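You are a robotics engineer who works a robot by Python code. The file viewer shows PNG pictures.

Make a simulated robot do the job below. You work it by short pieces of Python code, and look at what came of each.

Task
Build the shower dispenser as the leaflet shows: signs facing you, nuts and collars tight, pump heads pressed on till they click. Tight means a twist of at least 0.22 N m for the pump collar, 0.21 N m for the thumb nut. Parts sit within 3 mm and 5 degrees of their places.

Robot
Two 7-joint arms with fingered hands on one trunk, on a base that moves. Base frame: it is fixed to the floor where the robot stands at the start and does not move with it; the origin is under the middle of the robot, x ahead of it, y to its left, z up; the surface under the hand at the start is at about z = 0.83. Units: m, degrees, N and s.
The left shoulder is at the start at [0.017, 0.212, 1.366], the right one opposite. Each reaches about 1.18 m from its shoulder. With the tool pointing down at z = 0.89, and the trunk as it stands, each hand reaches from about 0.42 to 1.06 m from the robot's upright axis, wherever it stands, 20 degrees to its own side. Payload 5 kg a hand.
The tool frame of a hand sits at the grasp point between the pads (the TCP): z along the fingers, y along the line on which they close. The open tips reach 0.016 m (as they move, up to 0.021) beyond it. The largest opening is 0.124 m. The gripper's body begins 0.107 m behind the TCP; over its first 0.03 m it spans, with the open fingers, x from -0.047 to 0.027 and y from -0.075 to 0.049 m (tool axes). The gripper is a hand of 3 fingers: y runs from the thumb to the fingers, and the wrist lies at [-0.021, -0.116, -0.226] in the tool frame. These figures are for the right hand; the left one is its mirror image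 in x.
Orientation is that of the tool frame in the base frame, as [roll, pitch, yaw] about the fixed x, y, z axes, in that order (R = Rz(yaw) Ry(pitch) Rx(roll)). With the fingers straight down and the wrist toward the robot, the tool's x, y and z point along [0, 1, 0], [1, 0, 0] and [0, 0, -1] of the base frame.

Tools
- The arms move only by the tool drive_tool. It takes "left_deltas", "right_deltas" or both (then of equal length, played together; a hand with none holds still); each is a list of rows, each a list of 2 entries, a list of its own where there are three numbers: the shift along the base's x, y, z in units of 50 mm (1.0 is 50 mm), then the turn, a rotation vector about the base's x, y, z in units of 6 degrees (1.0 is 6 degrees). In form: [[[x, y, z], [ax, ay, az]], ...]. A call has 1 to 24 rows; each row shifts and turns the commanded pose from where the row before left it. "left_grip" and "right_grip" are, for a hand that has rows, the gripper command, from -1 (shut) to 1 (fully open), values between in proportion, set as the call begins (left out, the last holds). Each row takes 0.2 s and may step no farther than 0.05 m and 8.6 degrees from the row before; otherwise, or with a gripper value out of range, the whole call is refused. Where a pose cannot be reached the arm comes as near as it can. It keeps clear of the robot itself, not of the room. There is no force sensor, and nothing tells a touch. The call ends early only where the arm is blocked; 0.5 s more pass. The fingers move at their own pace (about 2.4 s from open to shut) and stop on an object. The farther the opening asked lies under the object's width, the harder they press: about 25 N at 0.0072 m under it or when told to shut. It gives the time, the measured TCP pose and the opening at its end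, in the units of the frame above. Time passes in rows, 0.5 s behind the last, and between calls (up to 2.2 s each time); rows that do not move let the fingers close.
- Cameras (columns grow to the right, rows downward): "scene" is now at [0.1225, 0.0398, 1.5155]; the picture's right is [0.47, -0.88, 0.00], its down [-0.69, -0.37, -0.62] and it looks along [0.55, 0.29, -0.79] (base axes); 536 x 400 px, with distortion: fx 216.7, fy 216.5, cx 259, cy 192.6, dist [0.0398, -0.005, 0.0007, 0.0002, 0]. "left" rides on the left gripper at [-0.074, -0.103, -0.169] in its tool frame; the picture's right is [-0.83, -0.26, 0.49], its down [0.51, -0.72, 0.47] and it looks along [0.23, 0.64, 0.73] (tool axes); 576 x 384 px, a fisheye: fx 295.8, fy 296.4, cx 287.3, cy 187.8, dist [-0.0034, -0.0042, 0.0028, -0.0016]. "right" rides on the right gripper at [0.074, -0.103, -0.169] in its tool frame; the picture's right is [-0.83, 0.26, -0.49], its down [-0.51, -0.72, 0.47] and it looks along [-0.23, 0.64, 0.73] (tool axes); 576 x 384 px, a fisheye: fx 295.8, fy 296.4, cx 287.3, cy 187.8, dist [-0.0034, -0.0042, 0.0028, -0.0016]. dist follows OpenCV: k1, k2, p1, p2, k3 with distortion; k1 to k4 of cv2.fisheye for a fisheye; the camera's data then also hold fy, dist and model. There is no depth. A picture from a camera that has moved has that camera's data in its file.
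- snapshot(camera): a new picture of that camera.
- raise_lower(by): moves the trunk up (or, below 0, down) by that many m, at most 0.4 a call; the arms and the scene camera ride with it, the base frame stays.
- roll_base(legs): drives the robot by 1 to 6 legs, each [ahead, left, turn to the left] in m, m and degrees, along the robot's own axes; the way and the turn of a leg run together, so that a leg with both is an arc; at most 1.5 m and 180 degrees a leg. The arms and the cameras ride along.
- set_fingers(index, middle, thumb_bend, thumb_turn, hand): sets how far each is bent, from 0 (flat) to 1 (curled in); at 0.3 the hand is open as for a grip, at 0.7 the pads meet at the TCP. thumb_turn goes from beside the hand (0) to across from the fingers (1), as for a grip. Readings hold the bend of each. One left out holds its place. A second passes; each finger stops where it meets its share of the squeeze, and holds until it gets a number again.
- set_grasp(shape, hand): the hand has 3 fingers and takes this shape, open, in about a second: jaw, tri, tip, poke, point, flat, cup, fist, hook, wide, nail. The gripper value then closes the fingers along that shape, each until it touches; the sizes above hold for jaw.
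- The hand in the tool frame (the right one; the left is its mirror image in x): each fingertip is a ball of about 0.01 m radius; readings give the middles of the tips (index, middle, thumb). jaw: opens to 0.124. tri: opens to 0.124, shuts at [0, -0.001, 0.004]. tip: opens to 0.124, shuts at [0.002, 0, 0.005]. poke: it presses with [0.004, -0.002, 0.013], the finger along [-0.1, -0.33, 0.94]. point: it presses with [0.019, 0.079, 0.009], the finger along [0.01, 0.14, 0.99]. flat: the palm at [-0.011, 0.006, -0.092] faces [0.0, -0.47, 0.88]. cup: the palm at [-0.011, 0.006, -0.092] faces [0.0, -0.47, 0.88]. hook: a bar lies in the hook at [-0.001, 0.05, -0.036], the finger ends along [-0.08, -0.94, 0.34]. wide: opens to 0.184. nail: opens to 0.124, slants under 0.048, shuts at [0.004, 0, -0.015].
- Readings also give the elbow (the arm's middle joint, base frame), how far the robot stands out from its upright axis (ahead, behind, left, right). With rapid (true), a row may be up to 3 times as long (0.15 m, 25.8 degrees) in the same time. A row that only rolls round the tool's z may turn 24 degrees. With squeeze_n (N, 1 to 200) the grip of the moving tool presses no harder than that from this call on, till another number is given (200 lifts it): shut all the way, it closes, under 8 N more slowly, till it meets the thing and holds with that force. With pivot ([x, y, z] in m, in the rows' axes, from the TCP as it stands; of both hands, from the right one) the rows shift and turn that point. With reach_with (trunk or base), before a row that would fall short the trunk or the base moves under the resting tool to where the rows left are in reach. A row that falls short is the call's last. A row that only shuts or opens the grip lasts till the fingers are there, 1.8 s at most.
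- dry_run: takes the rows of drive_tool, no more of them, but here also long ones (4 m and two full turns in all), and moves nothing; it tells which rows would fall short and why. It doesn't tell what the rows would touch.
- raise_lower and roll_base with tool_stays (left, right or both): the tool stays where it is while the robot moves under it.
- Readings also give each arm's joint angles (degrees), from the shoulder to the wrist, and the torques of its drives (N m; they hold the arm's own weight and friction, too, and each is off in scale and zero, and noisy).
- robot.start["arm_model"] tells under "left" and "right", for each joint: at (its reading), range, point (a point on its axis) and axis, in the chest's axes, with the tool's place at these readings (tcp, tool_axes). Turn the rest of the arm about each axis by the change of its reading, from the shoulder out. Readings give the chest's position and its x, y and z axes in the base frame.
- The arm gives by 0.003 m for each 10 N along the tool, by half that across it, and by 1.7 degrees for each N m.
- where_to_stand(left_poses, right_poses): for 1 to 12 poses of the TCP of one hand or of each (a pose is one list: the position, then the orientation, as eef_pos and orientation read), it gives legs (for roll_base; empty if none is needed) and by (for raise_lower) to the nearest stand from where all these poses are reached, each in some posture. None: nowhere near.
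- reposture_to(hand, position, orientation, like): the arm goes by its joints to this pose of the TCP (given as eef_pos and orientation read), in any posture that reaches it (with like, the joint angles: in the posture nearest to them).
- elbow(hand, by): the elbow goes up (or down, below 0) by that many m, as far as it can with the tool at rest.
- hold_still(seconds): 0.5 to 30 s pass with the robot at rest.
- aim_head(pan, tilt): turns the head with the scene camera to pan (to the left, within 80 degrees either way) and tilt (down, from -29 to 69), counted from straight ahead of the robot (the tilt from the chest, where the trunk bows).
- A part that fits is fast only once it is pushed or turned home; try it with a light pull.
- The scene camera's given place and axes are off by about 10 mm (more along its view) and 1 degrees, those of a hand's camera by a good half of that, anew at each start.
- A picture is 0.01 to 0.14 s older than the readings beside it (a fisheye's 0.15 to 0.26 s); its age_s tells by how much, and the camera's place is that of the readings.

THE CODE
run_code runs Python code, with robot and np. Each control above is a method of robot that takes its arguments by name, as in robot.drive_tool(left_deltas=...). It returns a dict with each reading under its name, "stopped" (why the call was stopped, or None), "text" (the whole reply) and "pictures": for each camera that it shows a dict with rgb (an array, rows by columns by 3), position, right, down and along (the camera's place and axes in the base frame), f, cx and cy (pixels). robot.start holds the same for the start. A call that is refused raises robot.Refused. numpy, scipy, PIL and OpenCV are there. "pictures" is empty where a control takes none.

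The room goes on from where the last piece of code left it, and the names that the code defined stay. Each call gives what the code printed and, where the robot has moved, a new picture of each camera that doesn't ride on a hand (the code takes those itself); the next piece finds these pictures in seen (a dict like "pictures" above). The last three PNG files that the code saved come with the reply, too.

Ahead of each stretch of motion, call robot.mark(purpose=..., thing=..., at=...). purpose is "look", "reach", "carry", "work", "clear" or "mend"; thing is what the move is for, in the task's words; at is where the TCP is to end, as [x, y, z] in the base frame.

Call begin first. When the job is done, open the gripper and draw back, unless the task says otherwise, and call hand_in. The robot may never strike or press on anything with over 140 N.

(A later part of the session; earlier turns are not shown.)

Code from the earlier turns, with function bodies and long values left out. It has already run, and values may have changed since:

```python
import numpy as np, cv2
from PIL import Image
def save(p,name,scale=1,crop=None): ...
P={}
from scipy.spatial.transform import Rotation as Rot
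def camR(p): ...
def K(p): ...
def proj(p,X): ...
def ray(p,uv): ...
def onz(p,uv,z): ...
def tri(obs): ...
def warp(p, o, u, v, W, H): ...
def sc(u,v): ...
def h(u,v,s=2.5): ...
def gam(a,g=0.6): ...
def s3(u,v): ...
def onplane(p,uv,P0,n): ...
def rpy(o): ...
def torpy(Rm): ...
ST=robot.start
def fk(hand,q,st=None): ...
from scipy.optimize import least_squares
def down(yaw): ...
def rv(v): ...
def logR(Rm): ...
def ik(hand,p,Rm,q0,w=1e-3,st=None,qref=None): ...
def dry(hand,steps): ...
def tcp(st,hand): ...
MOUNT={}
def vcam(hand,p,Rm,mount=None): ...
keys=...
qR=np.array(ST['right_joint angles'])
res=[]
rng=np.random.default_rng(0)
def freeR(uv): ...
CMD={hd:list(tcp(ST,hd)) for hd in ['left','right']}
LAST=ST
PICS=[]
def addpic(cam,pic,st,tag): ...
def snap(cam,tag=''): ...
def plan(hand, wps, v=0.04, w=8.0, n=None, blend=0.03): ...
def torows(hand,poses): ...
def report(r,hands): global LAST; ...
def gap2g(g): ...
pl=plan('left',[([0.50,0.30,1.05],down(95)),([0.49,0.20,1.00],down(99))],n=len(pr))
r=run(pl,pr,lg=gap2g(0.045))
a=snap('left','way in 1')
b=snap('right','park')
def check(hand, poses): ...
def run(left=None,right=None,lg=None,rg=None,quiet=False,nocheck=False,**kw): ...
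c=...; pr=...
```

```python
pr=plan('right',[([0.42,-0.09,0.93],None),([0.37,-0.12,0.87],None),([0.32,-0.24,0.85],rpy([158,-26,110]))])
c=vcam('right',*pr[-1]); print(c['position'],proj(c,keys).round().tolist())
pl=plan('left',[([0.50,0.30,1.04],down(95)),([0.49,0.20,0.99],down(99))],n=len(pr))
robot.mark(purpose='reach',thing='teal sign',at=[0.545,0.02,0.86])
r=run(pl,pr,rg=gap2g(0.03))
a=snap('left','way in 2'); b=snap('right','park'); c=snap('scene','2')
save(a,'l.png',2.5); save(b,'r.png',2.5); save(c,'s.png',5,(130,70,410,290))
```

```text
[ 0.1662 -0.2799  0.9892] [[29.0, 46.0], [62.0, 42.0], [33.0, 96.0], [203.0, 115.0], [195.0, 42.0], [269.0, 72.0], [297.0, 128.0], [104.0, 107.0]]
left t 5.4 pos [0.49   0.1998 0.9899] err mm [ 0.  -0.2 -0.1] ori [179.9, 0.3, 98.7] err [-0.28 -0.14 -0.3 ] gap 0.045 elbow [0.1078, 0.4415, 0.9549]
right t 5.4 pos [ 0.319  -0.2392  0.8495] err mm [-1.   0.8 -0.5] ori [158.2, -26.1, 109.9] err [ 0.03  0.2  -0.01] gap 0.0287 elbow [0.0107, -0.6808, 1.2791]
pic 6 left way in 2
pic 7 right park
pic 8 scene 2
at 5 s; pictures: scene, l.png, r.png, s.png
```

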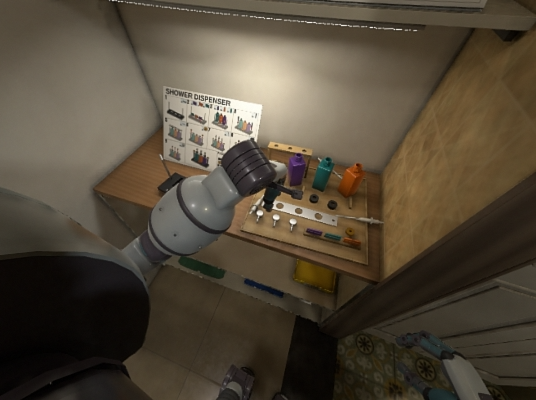

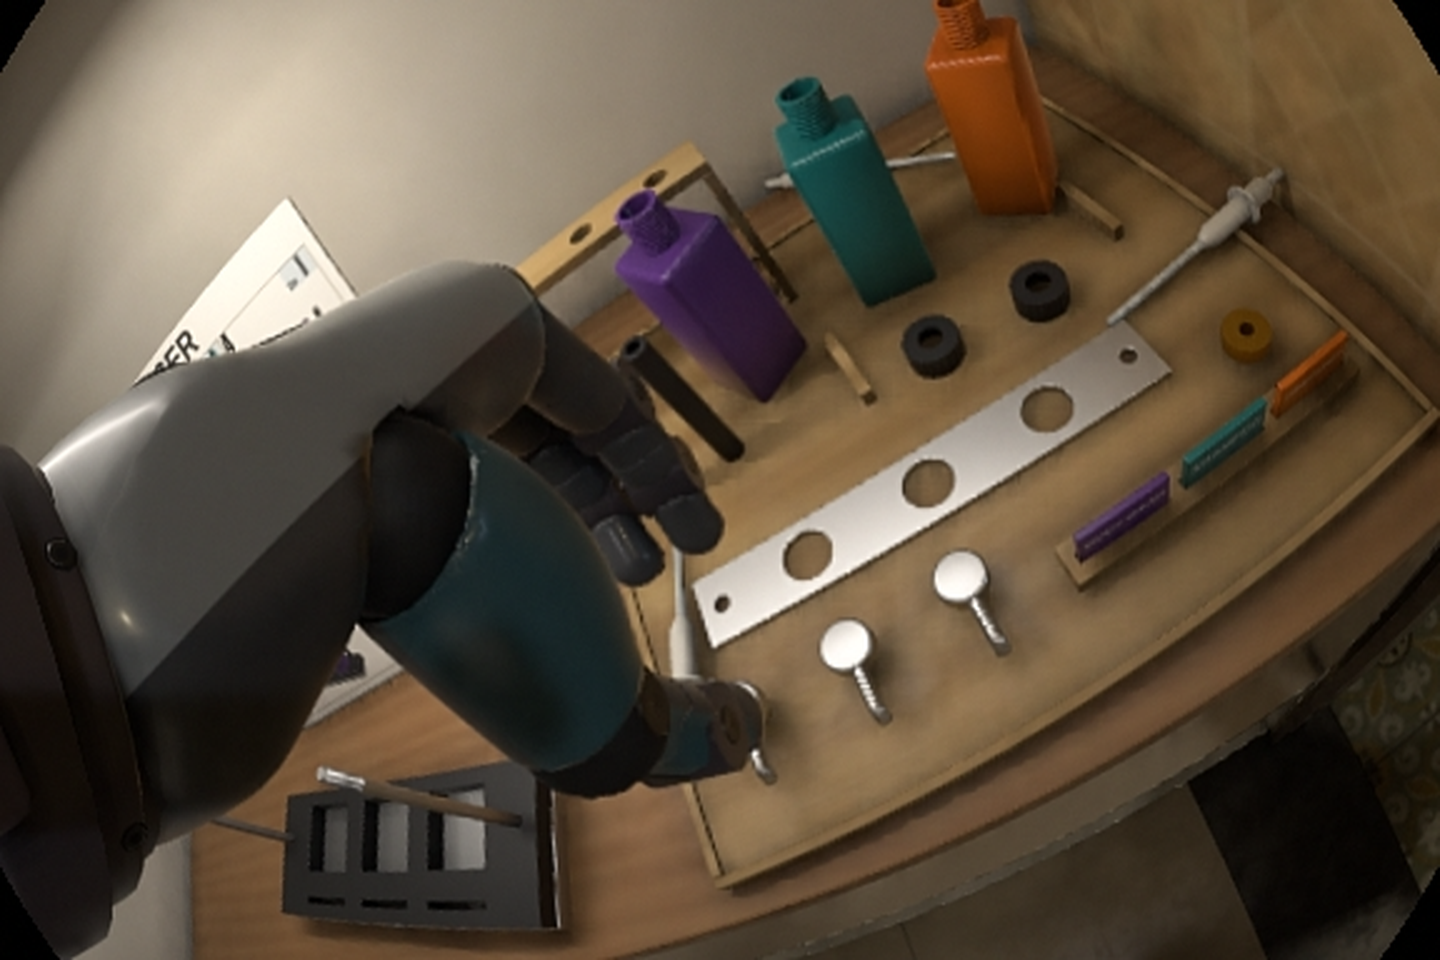

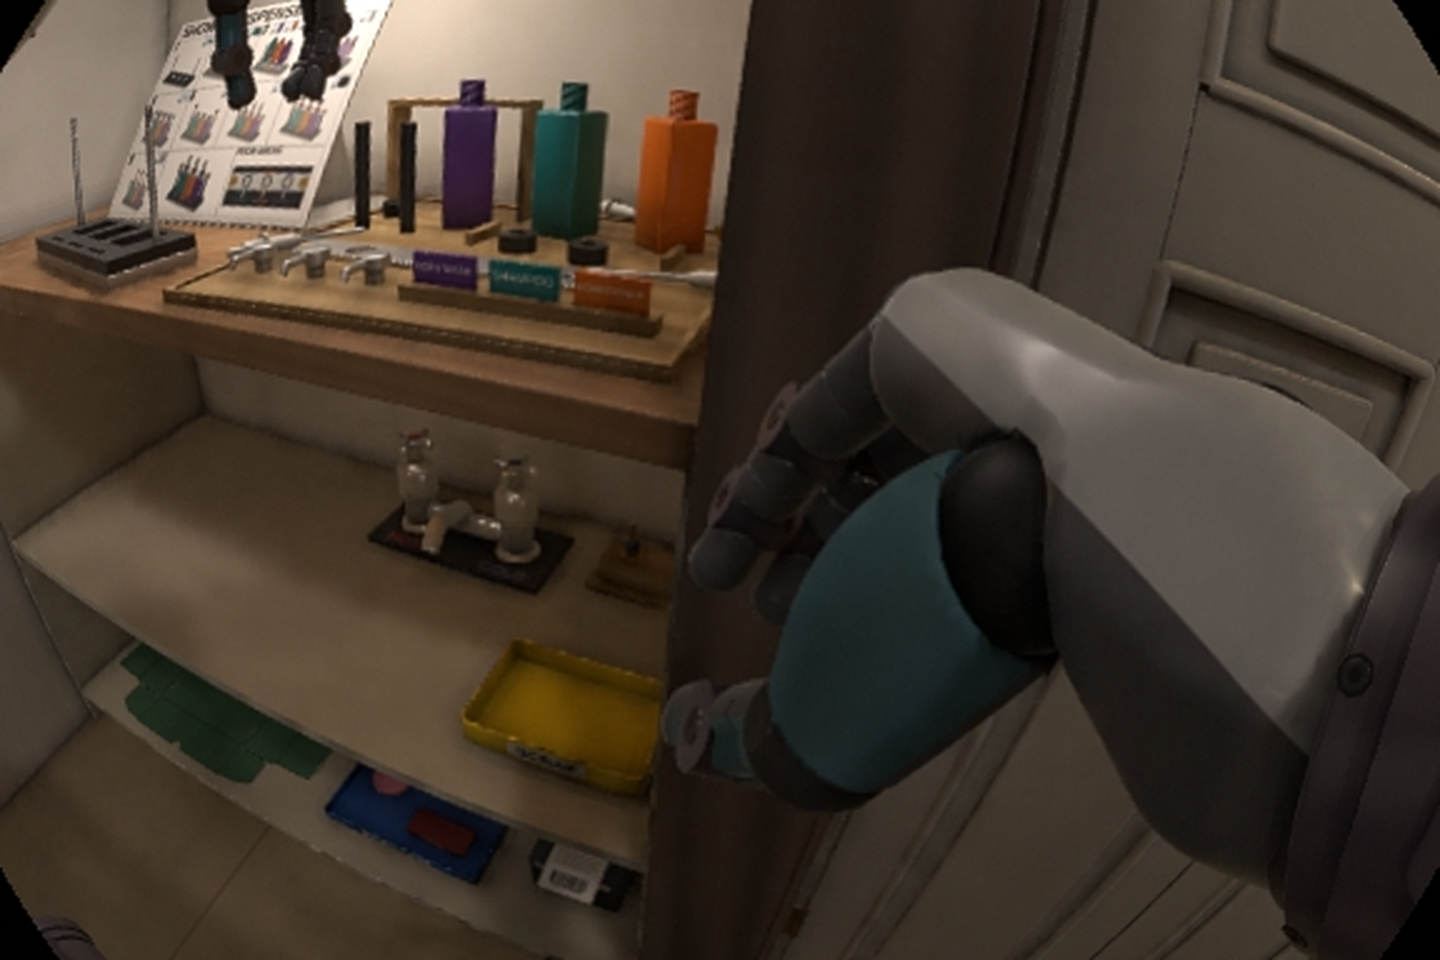

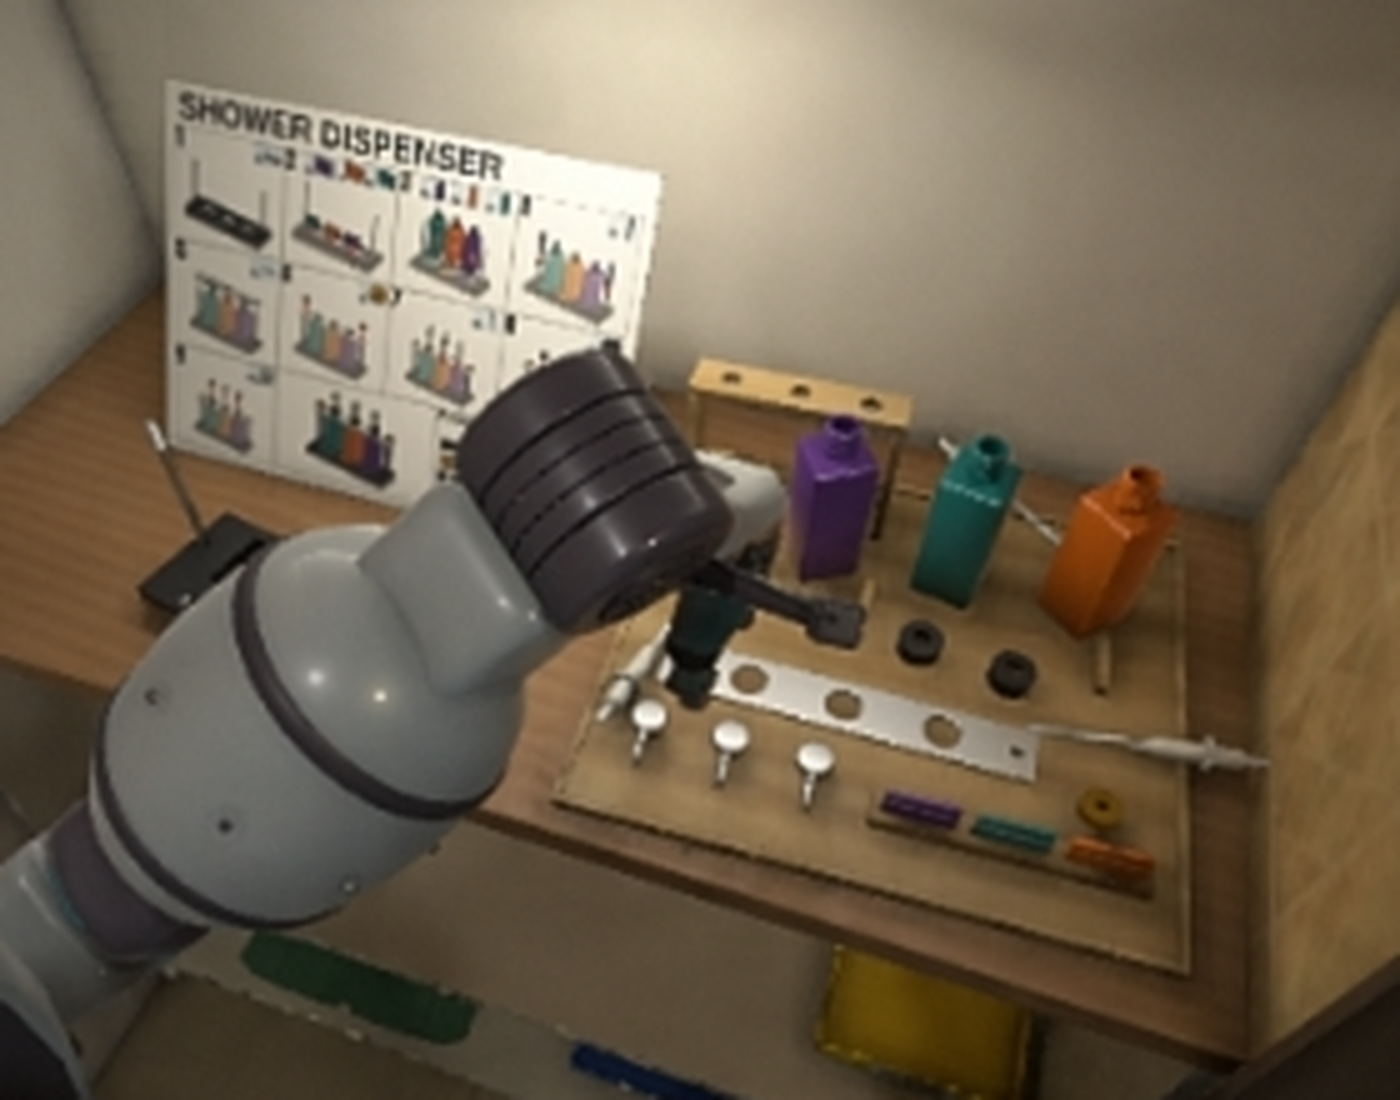

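```python
for d in PICS:
    if d['cam']!='scene':
        p,Rm=tcp(d['st'],d['cam']); print(d['id'],d['cam'],Rm.T@(d['position']-p),logR(Rm.T@camR(d)@MOUNT[d['cam']][1].T))
    else: print(d['id'],d['position'],d['along'])
CL={1:dict(holeL=(1237,559),h1=(1298,495),h2=(1367,414),head1=(1315,640),head2=(1384,556),sl1=(1091,366),sl2=(1164,297),purple=(1134,155),teal=(1228,63),r1=(946,246),r2=(1017,187),r3=(1081,135),lTR=(675,108),lBR=(1012,574),lBL=(492,907),rodR=(1085,857),bBR=(1094,777),bBL=(624,943),col1=(1024,399),col2=(1317,294),col3=(1375,242)),
3:dict(holeL=(1127,580),h1=(1197,518),h2=(1279,439),h3=(1348,367),holeR=(1391,318),head1=(1197,666),head2=(1279,584),head3=(1350,508),sl1=(965,390),sl2=(1048,320),purple=(1026,179),teal=(1141,80),orange=(1236,12),r1=(842,270),r2=(917,211),r3=(987,159),lTR=(574,149),lBR=(907,582),lBL=(434,875),rodR=(879,859),bBR=(965,785),bBL=(539,912),col2=(1238,311),col3=(1306,260)),
6:dict(holeL=(722,603),h1=(807,555),h2=(928,482),h3=(1046,409),holeR=(1128,355),head2=(846,643),head3=(960,574),sl2=(634,347),purple=(637,205),teal=(799,93),r2=(581,233),r3=(654,179),lTR=(289,197),nut=(1246,328),rodR=(322,774),bBL=(288,797),bFL=(283,912),col2=(931,336),col3=(1038,279)),
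2:dict(holeL=(126,381),h1=(194,414),h2=(296,458),h3=(406,503),holeR=(490,537),head1=(62,451),head2=(146,490),head3=(238,529),nut=(571,610),sl1=(173,153),sl2=(247,179),purple=(353,105),teal=(517,162),orange=(676,235),r1=(261,49),r2=(330,72),r3=(404,98),lBR=(92,250),col2=(407,382),col3=(504,432)),
4:dict(holeL=(156,300),h1=(223,328),h2=(322,371),h3=(428,415),holeR=(507,448),head1=(92,356),head2=(173,393),head3=(264,429),nut=(587,517),sl1=(212,81),sl2=(285,106),purple=(387,41),teal=(541,95),orange=(689,165),r2=(364,17),r3=(434,42),lBR=(125,185),col2=(429,304),col3=(521,352)),
7:dict(purple=(473,81),teal=(575,84),orange=(683,92),sl1=(362,123),sl2=(408,123),rodL=(73,118),bFL=(36,238))}
OBS=[(i,n,np.array(h(*uv)),0.5) for i,d in CL.items() for n,uv in d.items()]
SC=dict(lTR=(661,173),lBR=(603,559),lBL=(166,450),purple=(843,425),teal=(992,445),orange=(1143,476),sl1=(695,481),sl2=(769,495),holeL=(681,661),holeR=(1017,751),h1=(750,679),h2=(843,705),h3=(943,731),head1=(649,714),head2=(730,737),head3=(815,758),r1=(732,377),r2=(801,390),r3=(871,403),nut=(1101,804),bBR=(503,650),bBL=(226,513),bFL=(139,588),rodL=(151,423))
OBS+=[(0,n,np.array(sc(*uv)),0.5) for n,uv in SC.items()]
CAL={c:np.zeros(6) for c in ['scene','left','right']}
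DEL={}
def cal(d,c6=None,e6=None):
    c6=CAL[d['cam']] if c6 is None else c6
    e6=DEL.get(d['id'],np.zeros(6)) if e6 is None else e6
    C=camR(d); U,_,Vt=np.linalg.svd(C); C=U@Vt
    pos=d['position']+C@c6[:3]+e6[:3]; C2=rv(e6[3:])@C@rv(c6[3:])
    o=dict(d); o.update(position=pos,right=C2[:,0],down=C2[:,1],along=C2[:,2]); return o
PT={}
def BA(OBS,sp=0.0005,sr=0.12,verbose=True):
    names=sorted({n for i,n,uv,s in OBS}); names=[n for n in names if sum(o[1]==n for o in OBS)>=2]
    O=[o for o in OBS if o[1] in names]; ids=sorted({o[0] for o in O}); cams=['scene','left','right']
    X0=[PT[n] if n in PT else tri([(cal(PICS[i]),uv) for i,m,uv,s in O if m==n])[0] for n in names]
    x0=np.r_[np.concatenate([CAL[c] for c in cams]),np.concatenate([DEL.get(i,np.zeros(6)) for i in ids]),np.ravel(X0)]
    G={i:([names.index(o[1]) for o in O if o[0]==i],np.array([o[2] for o in O if o[0]==i]),np.array([o[3] for o in O if o[0]==i])) for i in ids}
    def f(x):
        c=x[:18].reshape(3,6); e=x[18:18+6*len(ids)].reshape(-1,6); X=x[18+6*len(ids):].reshape(-1,3); r=[]
        for k,i in enumerate(ids):
            j,uv,s=G[i]; r.append(((proj(cal(PICS[i],c[cams.index(PICS[i]['cam'])],e[k]),X[j])-uv)/s[:,None]).ravel())
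        r.append((c/np.array([[.01]*3+[1]*3,[.005]*3+[.6]*3,[.005]*3+[.6]*3])).ravel()); r.append((e/np.array([sp]*3+[sr]*3)).ravel())
        return np.concatenate(r)
    s=least_squares(f,x0,loss='soft_l1',f_scale=2,x_scale='jac'); x=s.x
    sd=np.sqrt(np.diag(np.linalg.inv(s.jac.T@s.jac)))
    for k,c in enumerate(cams): CAL[c]=x[6*k:6*k+6]; print(c,CAL[c],'sd',sd[6*k:6*k+6])
    for k,i in enumerate(ids): DEL[i]=x[18+6*k:24+6*k]
    for k,n in enumerate(names): PT[n]=x[18+6*len(ids)+3*k:][:3]
    for i in ids:
        j,uv,sg=G[i]; e=proj(cal(PICS[i]),np.array([PT[names[a]] for a in j]))-uv
        print(i,'rms',np.sqrt((e**2).mean()).round(2),DEL[i],[(names[a],b.round(1).tolist()) for a,b in zip(j,e) if np.abs(b).max()>1])
    if verbose:
        for k,n in enumerate(names): print(n,PT[n],sd[18+6*len(ids)+3*k:][:3])
BA(OBS)
```

```text
0 [0.1225 0.0398 1.5155] [ 0.5462  0.2913 -0.7853]
1 left [-0.0754 -0.1039 -0.1688] [ 0. -0. -0.]
2 right [ 0.0746 -0.1023 -0.1691] [ 0. -0.  0.]
3 left [-0.0766 -0.1049 -0.1705] [-0.065   0.0062 -0.1126]
4 right [ 0.0728 -0.1039 -0.1695] [0.0056 0.0413 0.0725]
5 [0.1227 0.04   1.5155] [ 0.5461  0.2913 -0.7855]
6 left [-0.0767 -0.104  -0.1695] [ 0.0846  0.1031 -0.0024]
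7 right [ 0.0756 -0.105  -0.1694] [-0.0101 -0.0655 -0.021 ]
8 [0.1223 0.0397 1.5157] [ 0.5462  0.2914 -0.7853]
scene [-0.0035 -0.0006  0.0112  0.5239 -0.4076 -0.104 ] sd [0.0052 0.0063 0.0043 0.4451 0.3585 0.2787]
left [ 0.0023  0.0049 -0.0047  0.1038 -0.1553 -0.2484] sd [0.0029 0.0038 0.003  0.2976 0.195  0.2372]
right [ 0.0015 -0.0055 -0.0018  0.0137 -0.0586  0.8144] sd [0.0034 0.0036 0.0031 0.2666 0.2763 0.2302]
0 rms 0.2 [ 0.      0.     -0.      0.0066 -0.0048  0.0047] []
1 rms 0.24 [-0.     -0.0002  0.0003 -0.039  -0.0303  0.0727] []
2 rms 0.18 [-0.0003 -0.      0.0001  0.0486  0.1005  0.0114] []
3 rms 0.19 [ 0.0001  0.0005 -0.0004  0.07    0.0081  0.025 ] []
4 rms 0.26 [ 0.0003  0.0001 -0.0001  0.0019 -0.034   0.0353] []
6 rms 0.29 [-0.0001 -0.0002  0.0001 -0.0339  0.0098 -0.0927] []
7 rms 0.11 [ 0.0001 -0.0001  0.      0.0051 -0.0267 -0.1003] []
bBL [0.5187 0.6588 0.8542] [0.0043 0.0048 0.0043]
bBR [0.5095 0.3815 0.8471] [0.004  0.0034 0.0045]
bFL [0.4231 0.6618 0.8537] [0.0045 0.0058 0.0039]
col2 [0.6703 0.1055 0.8514] [0.0037 0.0029 0.0034]
col3 [0.6748 0.0361 0.852 ] [0.0037 0.0029 0.0035]
h1 [0.5786 0.2071 0.8406] [0.0038 0.0031 0.0032]
h2 [0.5914 0.136  0.8401] [0.0037 0.003  0.0033]
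h3 [0.604  0.065  0.8392] [0.0037 0.0029 0.0035]
head1 [0.5061 0.2526 0.8566] [0.0038 0.0032 0.0031]
head2 [0.5183 0.1935 0.8556] [0.0038 0.0031 0.0031]
head3 [0.5297 0.1346 0.8565] [0.0037 0.003  0.0033]
holeL [0.5694 0.2594 0.8409] [0.0038 0.0032 0.0032]
holeR [0.6123 0.012  0.8404] [0.0038 0.0029 0.0036]
lBL [0.5741 0.7948 0.8219] [0.0052 0.0097 0.0086]
lBR [0.6371 0.37   0.8307] [0.004  0.0034 0.0035]
lTR [0.7857 0.393  1.0922] [0.0038 0.0032 0.0033]
nut [ 0.5913 -0.0494  0.8495] [0.0041 0.003  0.0043]
orange [0.7649 0.0078 0.9819] [0.0034 0.0028 0.0034]
purple [0.7212 0.2086 0.9807] [0.0034 0.0029 0.0032]
r1 [0.7549 0.3139 0.96  ] [0.0037 0.0031 0.0034]
r2 [0.7661 0.2596 0.9603] [0.0035 0.003  0.0033]
r3 [0.7766 0.2057 0.9606] [0.0035 0.003  0.0034]
rodL [0.4833 0.6475 0.9826] [0.0047 0.0058 0.004 ]
rodR [0.4726 0.3964 0.983 ] [0.0038 0.0033 0.0032]
sl1 [0.6556 0.2932 0.9425] [0.0036 0.0031 0.0031]
sl2 [0.6669 0.2391 0.9422] [0.0035 0.003  0.0031]
teal [0.7474 0.1084 0.9809] [0.0033 0.0028 0.0033]
at 5 s; pictures: none, as the robot has not moved
```

```python
from PIL import ImageDraw
def crop(d,X,half=40,s=8,g=0.7,marks=(),lines=(),uv=None,hv=None):
    c=cal(d); u,v=np.round(proj(c,X) if uv is None else uv).astype(int); hv=hv or half
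    im=Image.fromarray(gam(d['rgb'],g)).crop((u-half,v-hv,u+half,v+hv)).resize((2*half*s,2*hv*s),Image.BICUBIC)
    dr=ImageDraw.Draw(im); u0,v0=u-half,v-hv
    T=lambda q:((q[0]-u0+.5)*s-.5,(q[1]-v0+.5)*s-.5)
    for a in range((u0//10+1)*10,u+half,10): x=T((a,0))[0]; dr.line([(x,0),(x,8)],fill=(255,255,0)); dr.text((x+2,8),str(a),fill=(255,255,0))
    for a in range((v0//10+1)*10,v+hv,10): y=T((0,a))[1]; dr.line([(0,y),(8,y)],fill=(255,255,0)); dr.text((10,y-5),str(a),fill=(255,255,0))
    for m in marks:
        x,y=T(proj(c,m)); dr.line([(x-4,y),(x+4,y)],fill=(255,0,0)); dr.line([(x,y-4),(x,y+4)],fill=(255,0,0))
    for l in lines:
        dr.line([T(q) for q in proj(c,np.array(l))],fill=(0,255,0))
    dr.text((2*half*s-150,2*hv*s-14),'pic %d o=(%d,%d) s=%d'%(d['id'],u0,v0,s),fill=(255,255,255))
    return im
def sheet(ims,name,cols=2):
    w=max(i.width for i in ims); hh=max(i.height for i in ims); rows=(len(ims)+cols-1)//cols
    o=Image.new('RGB',(w*min(cols,len(ims)),hh*rows))
    for k,i in enumerate(ims): o.paste(i,((k%cols)*w,(k//cols)*hh))
    o.save(name)
def box(c,yaw,dx,dy,z0,z1,Rm=None):
    # c: xy centre; local x = heading yaw
    Rz=rv([0,0,yaw]) if Rm is None else Rm; c=np.array([c[0],c[1],0 if Rm is None else c[2]])
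    V=lambda a,b,z:c+Rz@np.array([a*dx/2,b*dy/2,z])
    L=[]; sq=[(-1,-1),(1,-1),(1,1),(-1,1)]
    for k in range(4):
        a,b=sq[k]; a2,b2=sq[(k+1)%4]
        for z in (z0,z1): L.append(np.linspace(V(a,b,z),V(a2,b2,z),8))
        L.append(np.linspace(V(a,b,z0),V(a,b,z1),8))
    return L
def circ(c,r,Rm=np.eye(3),n=48):
    t=np.linspace(0,2*np.pi,n+1); return np.array(c)+(np.stack([np.cos(t),np.sin(t),0*t],1)*r)@Rm.T
X=[0.545,0.028,0.86]
sheet([crop(PICS[i],X,80,5,hv=65) for i in (6,4,2,7)],'a.png')
```

```text
at 5 s; pictures: a.png
```

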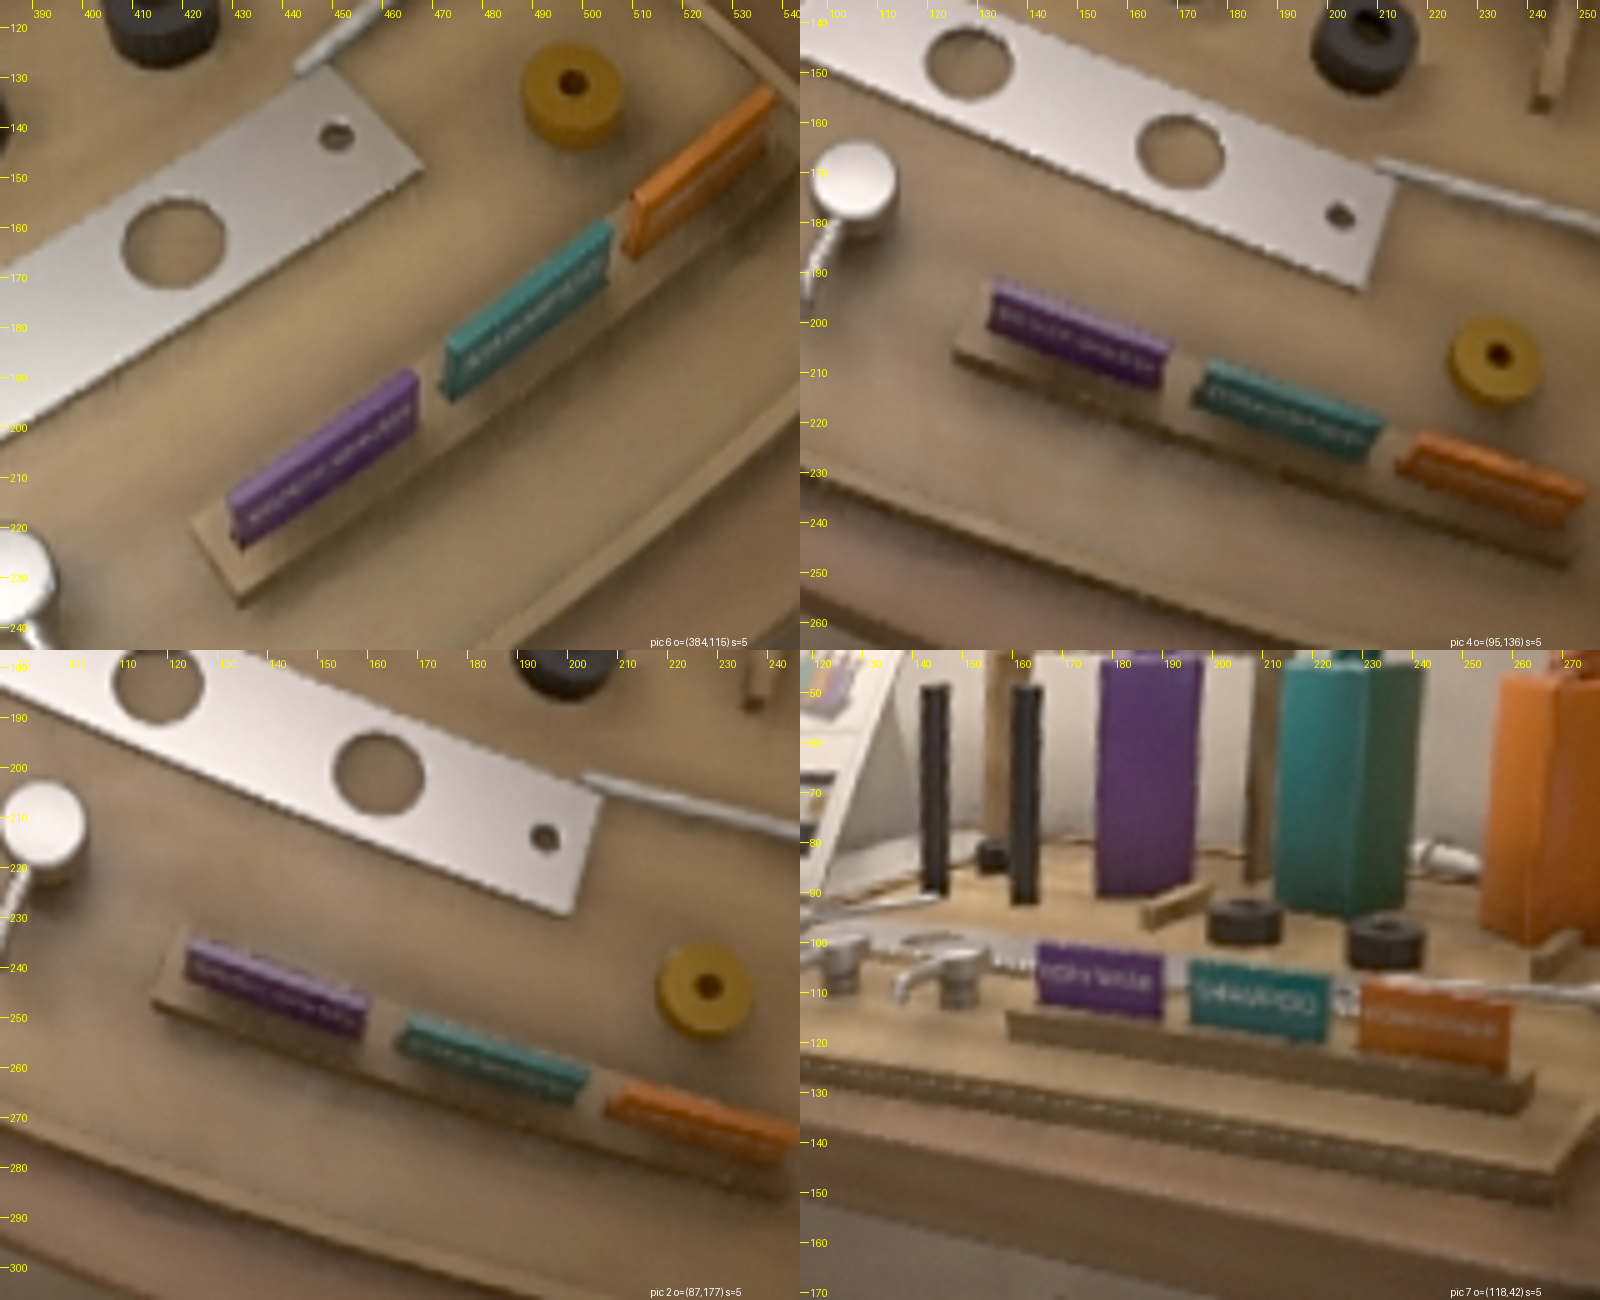

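```python
from scipy.ndimage import map_coordinates, gaussian_filter
def T3(**kw): 
    X,e=tri([(cal(PICS[int(k[1:])]),uv) for k,uv in kw.items()]); print(X,[a.tolist() for a in e]); return X
a=T3(p6=(473.5,183),p4=(176,208.5),p2=(168.5,250.5),p7=(195.5,103)); b=T3(p6=(505,160),p4=(211,219),p2=(204.7,260.5),p7=(223.5,106.7)); print(np.linalg.norm(a-b))
T3(p6=(431.5,233.5),p4=(125.5,205),p2=(117,245.8),p7=(158.7,113.5))
def fimg(d):
    if 'F' not in d: d['F']=gaussian_filter(d['rgb'].astype(float),(0.5,0.5,0))
    return d['F']
def findedge(d,uv,nrm,rad,pol=0):
    s=np.arange(-rad-1,rad+1.01,0.25); Q=uv[:,None,:]+s[None,:,None]*nrm[:,None,:]
    tg=np.stack([-nrm[:,1],nrm[:,0]],1); F=fimg(d)
    V=0
    for o in (-0.7,0,0.7):
        QQ=Q+o*tg[:,None,:]
        V=V+np.stack([map_coordinates(F[...,k],[QQ[...,1],QQ[...,0]],order=1,mode='nearest') for k in range(3)],-1)/3
    D=V[:,4:]-V[:,:-4]; ss=s[2:-2]
    G=np.linalg.norm(D,axis=-1)
    if pol: G=G*(np.sign(D.sum(-1))==pol)
    Gw=G*np.exp(-0.5*(ss/(rad*1.0))**2)
    j=Gw.argmax(1); out=np.zeros(len(j)); mag=np.zeros(len(j))
    for i,k in enumerate(j):
        while k>0 and G[i,k-1]>G[i,k]: k-=1
        while k<len(ss)-1 and G[i,k+1]>G[i,k]: k+=1
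        if k<1 or k>len(ss)-2: continue
        lo,hi=max(k-3,0),min(k+4,len(ss)); w=np.clip(G[i,lo:hi]-0.6*G[i,k],0,None)
        out[i]=(w*ss[lo:hi]).sum()/(w.sum()+1e-9); mag[i]=G[i,k]
    inside=(uv[:,0]>2)&(uv[:,1]>2)&(uv[:,0]<F.shape[1]-3)&(uv[:,1]<F.shape[0]-3)
    return out,mag*inside
def fitmodel(model,x0,ids,prior,rads=(3,2,1.5,1.2),thr=6,mask=None,show=None,half=50,s=6,verbose=True,cams=None,g=0.7):
    # model(x,campos,id)-> list of (pts Nx3, tangents Nx3, visible N bool)
    x=np.array(x0,float); x0=x.copy(); prior=np.array(prior,float); free=prior>0
    C=cams or {i:cal(PICS[i]) for i in ids}
    def samp(x,i):
        L=model(x,C[i]['position'],i); return np.vstack([l[0] for l in L]),np.vstack([l[1] for l in L]),np.concatenate([l[2] for l in L])
    for rad in rads:
        M={}
        for i in ids:
            X,T,vis=samp(x,i); uv=proj(C[i],X); t=proj(C[i],X+1e-4*T)-uv; t/=np.linalg.norm(t,axis=1)[:,None]+1e-12; n=np.stack([t[:,1],-t[:,0]],1)
            if mask: vis=vis&mask(i,uv,X)
            off,mag=findedge(PICS[i],uv,n,rad); ok=vis&(mag>thr)
            M[i]=(ok,uv[ok]+off[ok,None]*n[ok],n[ok],np.sqrt(np.clip(mag[ok]/25,0.2,1)))
        def f(y):
            z=x.copy(); z[free]=y; r=[]
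            for i in ids:
                ok,q,n,w=M[i]; r.append(((proj(C[i],samp(z,i)[0][ok])-q)*n).sum(1)*w/0.4)
            r.append(((z-x0)[free]/prior[free])); return np.concatenate(r)
        so=least_squares(f,x[free],loss='cauchy',f_scale=max(1,rad/1.5),x_scale=prior[free]); x[free]=so.x
    sd=np.zeros(len(x)); sd[free]=np.sqrt(np.diag(np.linalg.pinv(so.jac.T@so.jac)))
    if verbose: print('fit',x,'\n sd',sd,'n',[int(M[i][0].sum()) for i in ids],'med px',np.median(np.abs(so.fun)*0.4).round(2))
    ims=[]
    if show:
        for i in ids:
            X,T,vis=samp(x,i); uv=proj(C[i],X); cen=(uv[vis].min(0)+uv[vis].max(0))/2 if vis.any() else uv.mean(0)
            hf,hv=(half,half) if np.isscalar(half) else half
            im=crop(PICS[i],None,hf,s,uv=cen,hv=hv,g=g); dr=ImageDraw.Draw(im); u0,v0=np.round(cen).astype(int)-[hf,hv]
            for q,k in zip(uv[vis],M[i][0][vis]):
                a,b=(q[0]-u0+.5)*s-.5,(q[1]-v0+.5)*s-.5; dr.ellipse([a-1,b-1,a+1,b+1],fill=(0,255,0) if k else (255,0,0))
            ims.append(im)
        if isinstance(show,str): sheet(ims,show,cols=2 if len(ims)<=4 else 3)
    fitmodel.M=M; fitmodel.ims=ims
    return x
def seg(a,b,n,vis=True,trim=0.08):
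    t=np.linspace(trim,1-trim,n)[:,None]; a=np.array(a);b=np.array(b)
    return (a+(b-a)*t,np.tile((b-a)/np.linalg.norm(b-a),(n,1)),np.full(n,vis))
def boxe(c,Rm,dims,cp,ns=(4,16,6),sil=False,skip=()):
    c=np.array(c); hdim=np.array(dims)/2; cl=Rm.T@(cp-c); L=[]
    for k in range(3):
        i,j=[a for a in range(3) if a!=k]
        for si in (-1,1):
            for sj in (-1,1):
                v1=cl[i]*si>hdim[i]; v2=cl[j]*sj>hdim[j]
                a=np.zeros(3); a[i]=si*hdim[i]; a[j]=sj*hdim[j]; b=a.copy(); a[k]=-hdim[k]; b[k]=hdim[k]
                vis=(v1!=v2) if sil else (v1 or v2)
                if 'bottom' in skip and k!=2 and sj==-1: vis=False
                if 'top' in skip and k!=2 and sj==1: vis=False
                L.append(seg(c+Rm@a,c+Rm@b,ns[k],vis))
    return L
def circe(c,r,Rm,cp,n=32,part='all'):
    t=np.linspace(0,2*np.pi,n,endpoint=False); e=np.stack([np.cos(t),np.sin(t),0*t],1)@Rm.T; T=np.stack([-np.sin(t),np.cos(t),0*t],1)@Rm.T
    X=np.array(c)+r*e; dd=cp-X; dd=dd-np.outer(dd@Rm[:,2],Rm[:,2]); fr=(dd*e).sum(1)/(np.linalg.norm(dd,axis=1)+1e-9)
    vis=np.ones(n,bool) if part=='all' else (fr>0.1 if part=='near' else fr<-0.1)
    return (X,T,vis)
def cyle(a,b,r,cp,n=10,r2=None):
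    a=np.array(a);b=np.array(b); ax=(b-a)/np.linalg.norm(b-a); d=cp-(a+b)/2; d=d-ax*(d@ax); D=np.linalg.norm(d); d/=D; s=np.cross(ax,d); L=[]
    r2=r if r2 is None else r2
    for sg in (-1,1):
        o=d*(r/D)+sg*s*np.sqrt(max(1-(r/D)**2,0)); L.append(seg(a+r*o,b+r2*o,n))
    return L
def signm(x,cp,i):
    # x,y,ztop,yaw,lean,L,T,H
    Rm=rv([0,0,x[3]])@rv([0,x[4],0]); c=np.array(x[:3])-Rm[:,2]*x[7]/2
    return boxe(c,Rm,[x[6],x[5],x[7]],cp,ns=(2,16,6),sil=True)
m=(a+b)/2
teal=fitmodel(signm,[m[0],m[1],m[2],10,0,0.052,0.004,0.022],[6,4,2,7],[.003,.003,.003,3,4,.003,.002,.003],show='a.png',half=35,s=10)
```

```text
[0.5312 0.022  0.8707] [[1.0, -0.4], [-0.1, -0.7], [-0.6, -0.0], [0.0, 0.3]]
[ 0.5423 -0.0256  0.87  ] [[-0.1, -2.0], [-0.2, 0.3], [-0.7, 0.6], [-0.2, 0.4]]
0.04890277566723128
[0.5076 0.0855 0.8482] [[0.5, -0.7], [-0.3, -0.4], [-0.3, 0.3], [0.0, 0.2]]
fit [  0.5324  -0.0032   0.8707  11.6934 -16.0177   0.0487   0.003    0.0229] 
 sd [0.0003 0.0002 0.0003 0.3662 1.133  0.0005 0.0004 0.0004] n [44, 47, 46, 48] med px 0.21
at 5 s; pictures: a.png
```

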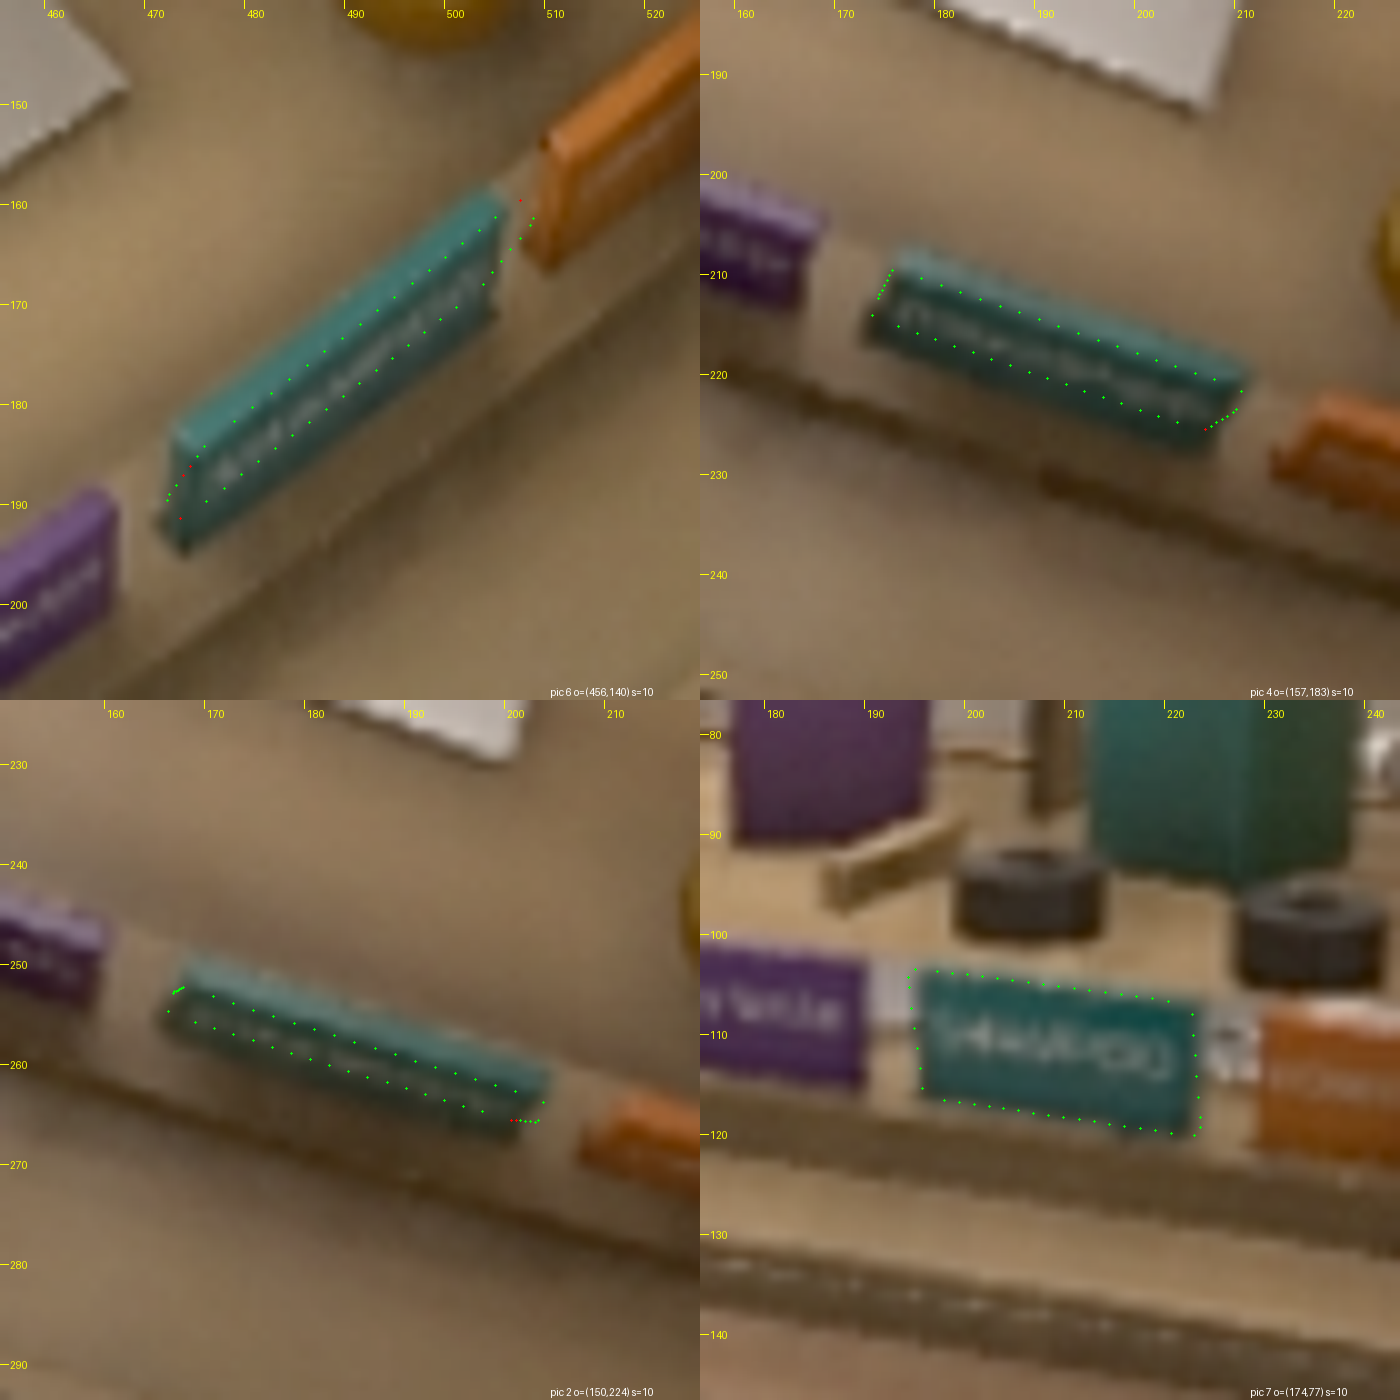

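```python
FEAT=[None]
def fimg(d):
    k='F%s'%FEAT[0]
    if k not in d:
        A=gaussian_filter(d['rgb'].astype(float),(0.5,0.5,0)); r,g,b=A[...,0],A[...,1],A[...,2]; sm=r+g+b+20
        f={None:None,'teal':(g-r)/sm,'purple':(b-g)/sm,'orange':(r-g)/sm,'yellow':(g-b)/sm}[FEAT[0]]
        d[k]=(A if f is None else np.repeat((f*250)[...,None],3,-1)).astype(np.float32)
    return d[k]
FEAT[0]='teal'
teal=fitmodel(signm,[m[0],m[1],m[2],10,0,0.050,0.005,0.022],[6,4,2,7],[.003,.003,.003,3,2,.003,.002,.003],show='a.png',half=30,s=8)
e=np.array([-np.sin(np.radians(10)),np.cos(np.radians(10)),0])
FEAT[0]='purple'
purple=fitmodel(signm,np.r_[teal[:3]+0.058*e,teal[3:]],[6,4,2,7],[.003,.003,.003,3,2,.003,.002,.003],show='b.png',half=30,s=6)
FEAT[0]='orange'
orange=fitmodel(signm,np.r_[teal[:3]-0.058*e,teal[3:]],[6,4,2,7],[.003,.003,.003,3,2,.003,.002,.003],show='c.png',half=30,s=6)
FEAT[0]=None
```

```text
fit [ 0.5371 -0.002   0.869  11.1443  6.6832  0.0472  0.0038  0.0191] 
 sd [0.0004 0.0002 0.0002 0.3394 2.4741 0.0004 0.0008 0.0003] n [45, 48, 47, 48] med px 0.21
fit [ 0.5261  0.057   0.869  11.1892 12.5898  0.0483  0.0019  0.0194] 
 sd [0.0004 0.0002 0.0002 0.3482 2.0939 0.0004 0.0007 0.0003] n [45, 48, 47, 47] med px 0.19
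fit [ 0.5495 -0.0614  0.8692 10.6805  7.3084  0.0475  0.0054  0.0195] 
 sd [0.0003 0.0002 0.0002 0.3695 1.5658 0.0004 0.0005 0.0003] n [45, 48, 47, 48] med px 0.24
at 5 s; pictures: a.png, b.png, c.png
```

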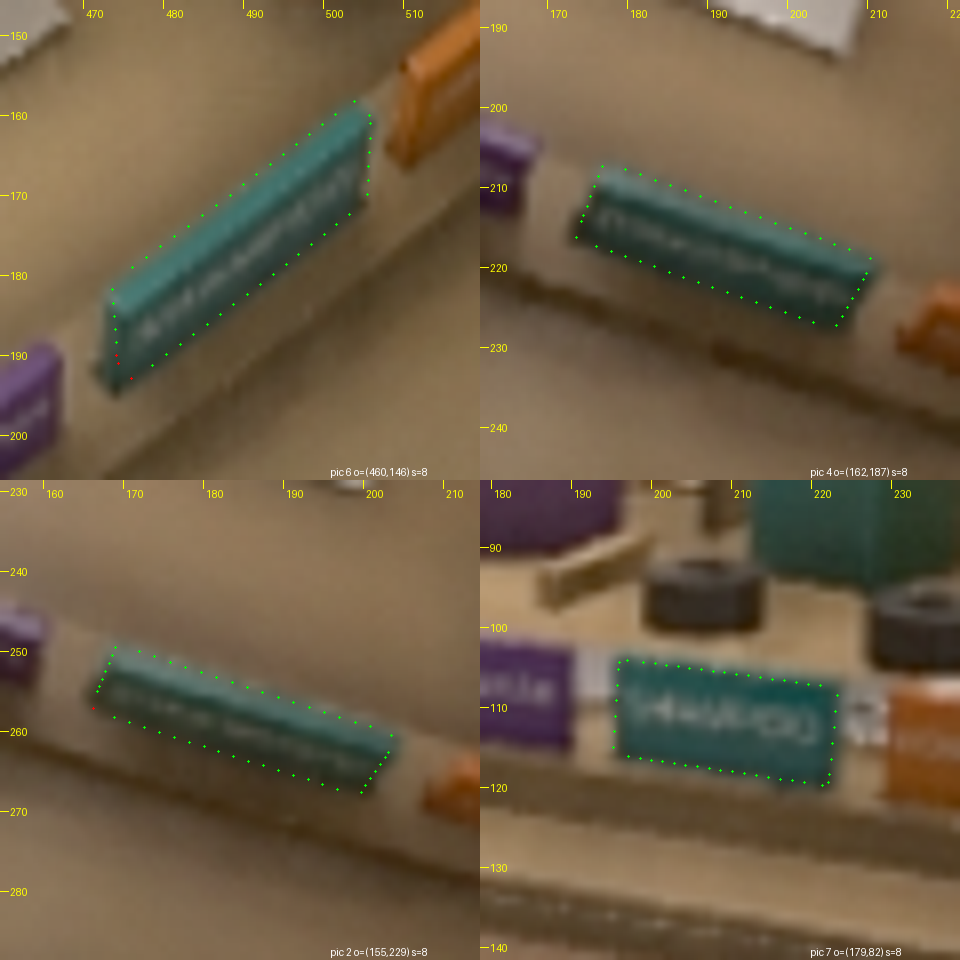

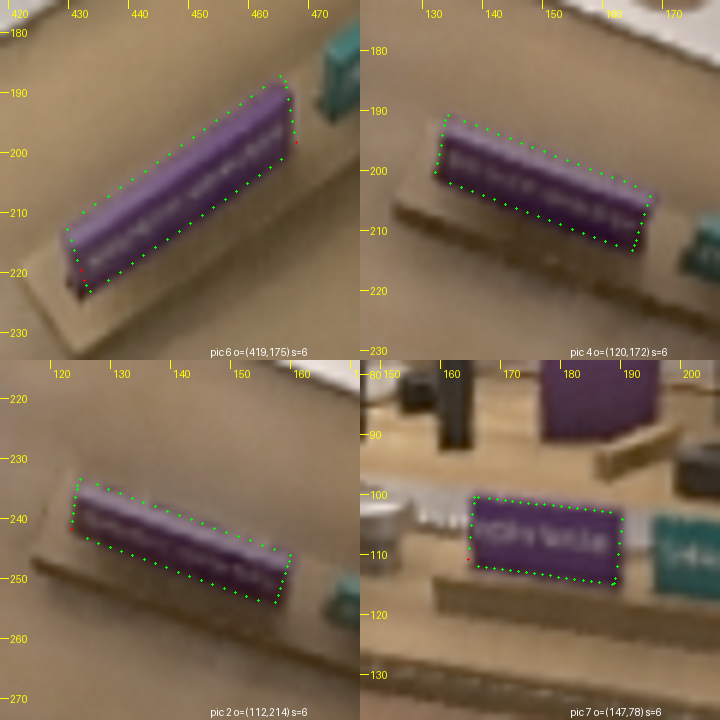

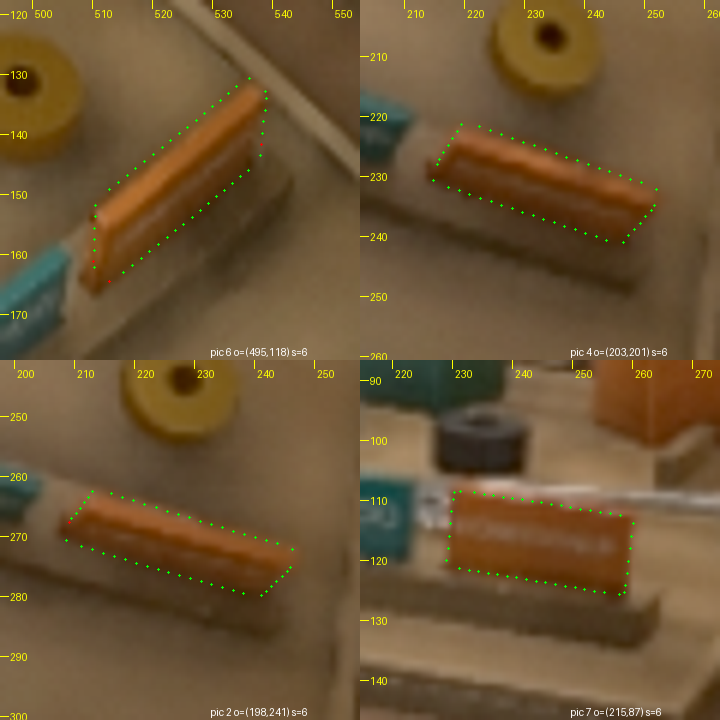

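```python
def go(wps,g=None,hand='left',v=0.04,w=8.0,n=None,blend=0.03,**kw):
    ps=plan(hand,wps,v,w,n,blend)
    return run(**{hand:ps,('lg' if hand=='left' else 'rg'):None if g is None else gap2g(g)},**kw)
robot.mark(purpose='reach',thing='teal sign',at=[0.536,-0.002,0.868])
go([([0.525,0.04,0.94],down(101)),([0.535,0.0,0.905],None)],g=0.035)
a=snap('left','over teal sign'); b=snap('right','over teal sign')
print(LAST['left_fingertips'])
save(a,'l.png',2.5); save(b,'r.png',4,(40,0,320,170))
```

```text
left t 7.4 pos [ 0.5345 -0.001   0.9053] err mm [-0.5 -1.   0.3] ori [179.9, -0.1, 100.9] err [ 0.12 -0.08 -0.1 ] gap 0.035 elbow [0.1593, 0.2938, 0.9179]
pic 9 left over teal sign
pic 10 right over teal sign
[[-0.009, 0.0274, 0.005], [0.0145, 0.0265, 0.0051], [-0.0003, -0.0282, 0.0035]]
at 7 s; pictures: scene, l.png, r.png
```

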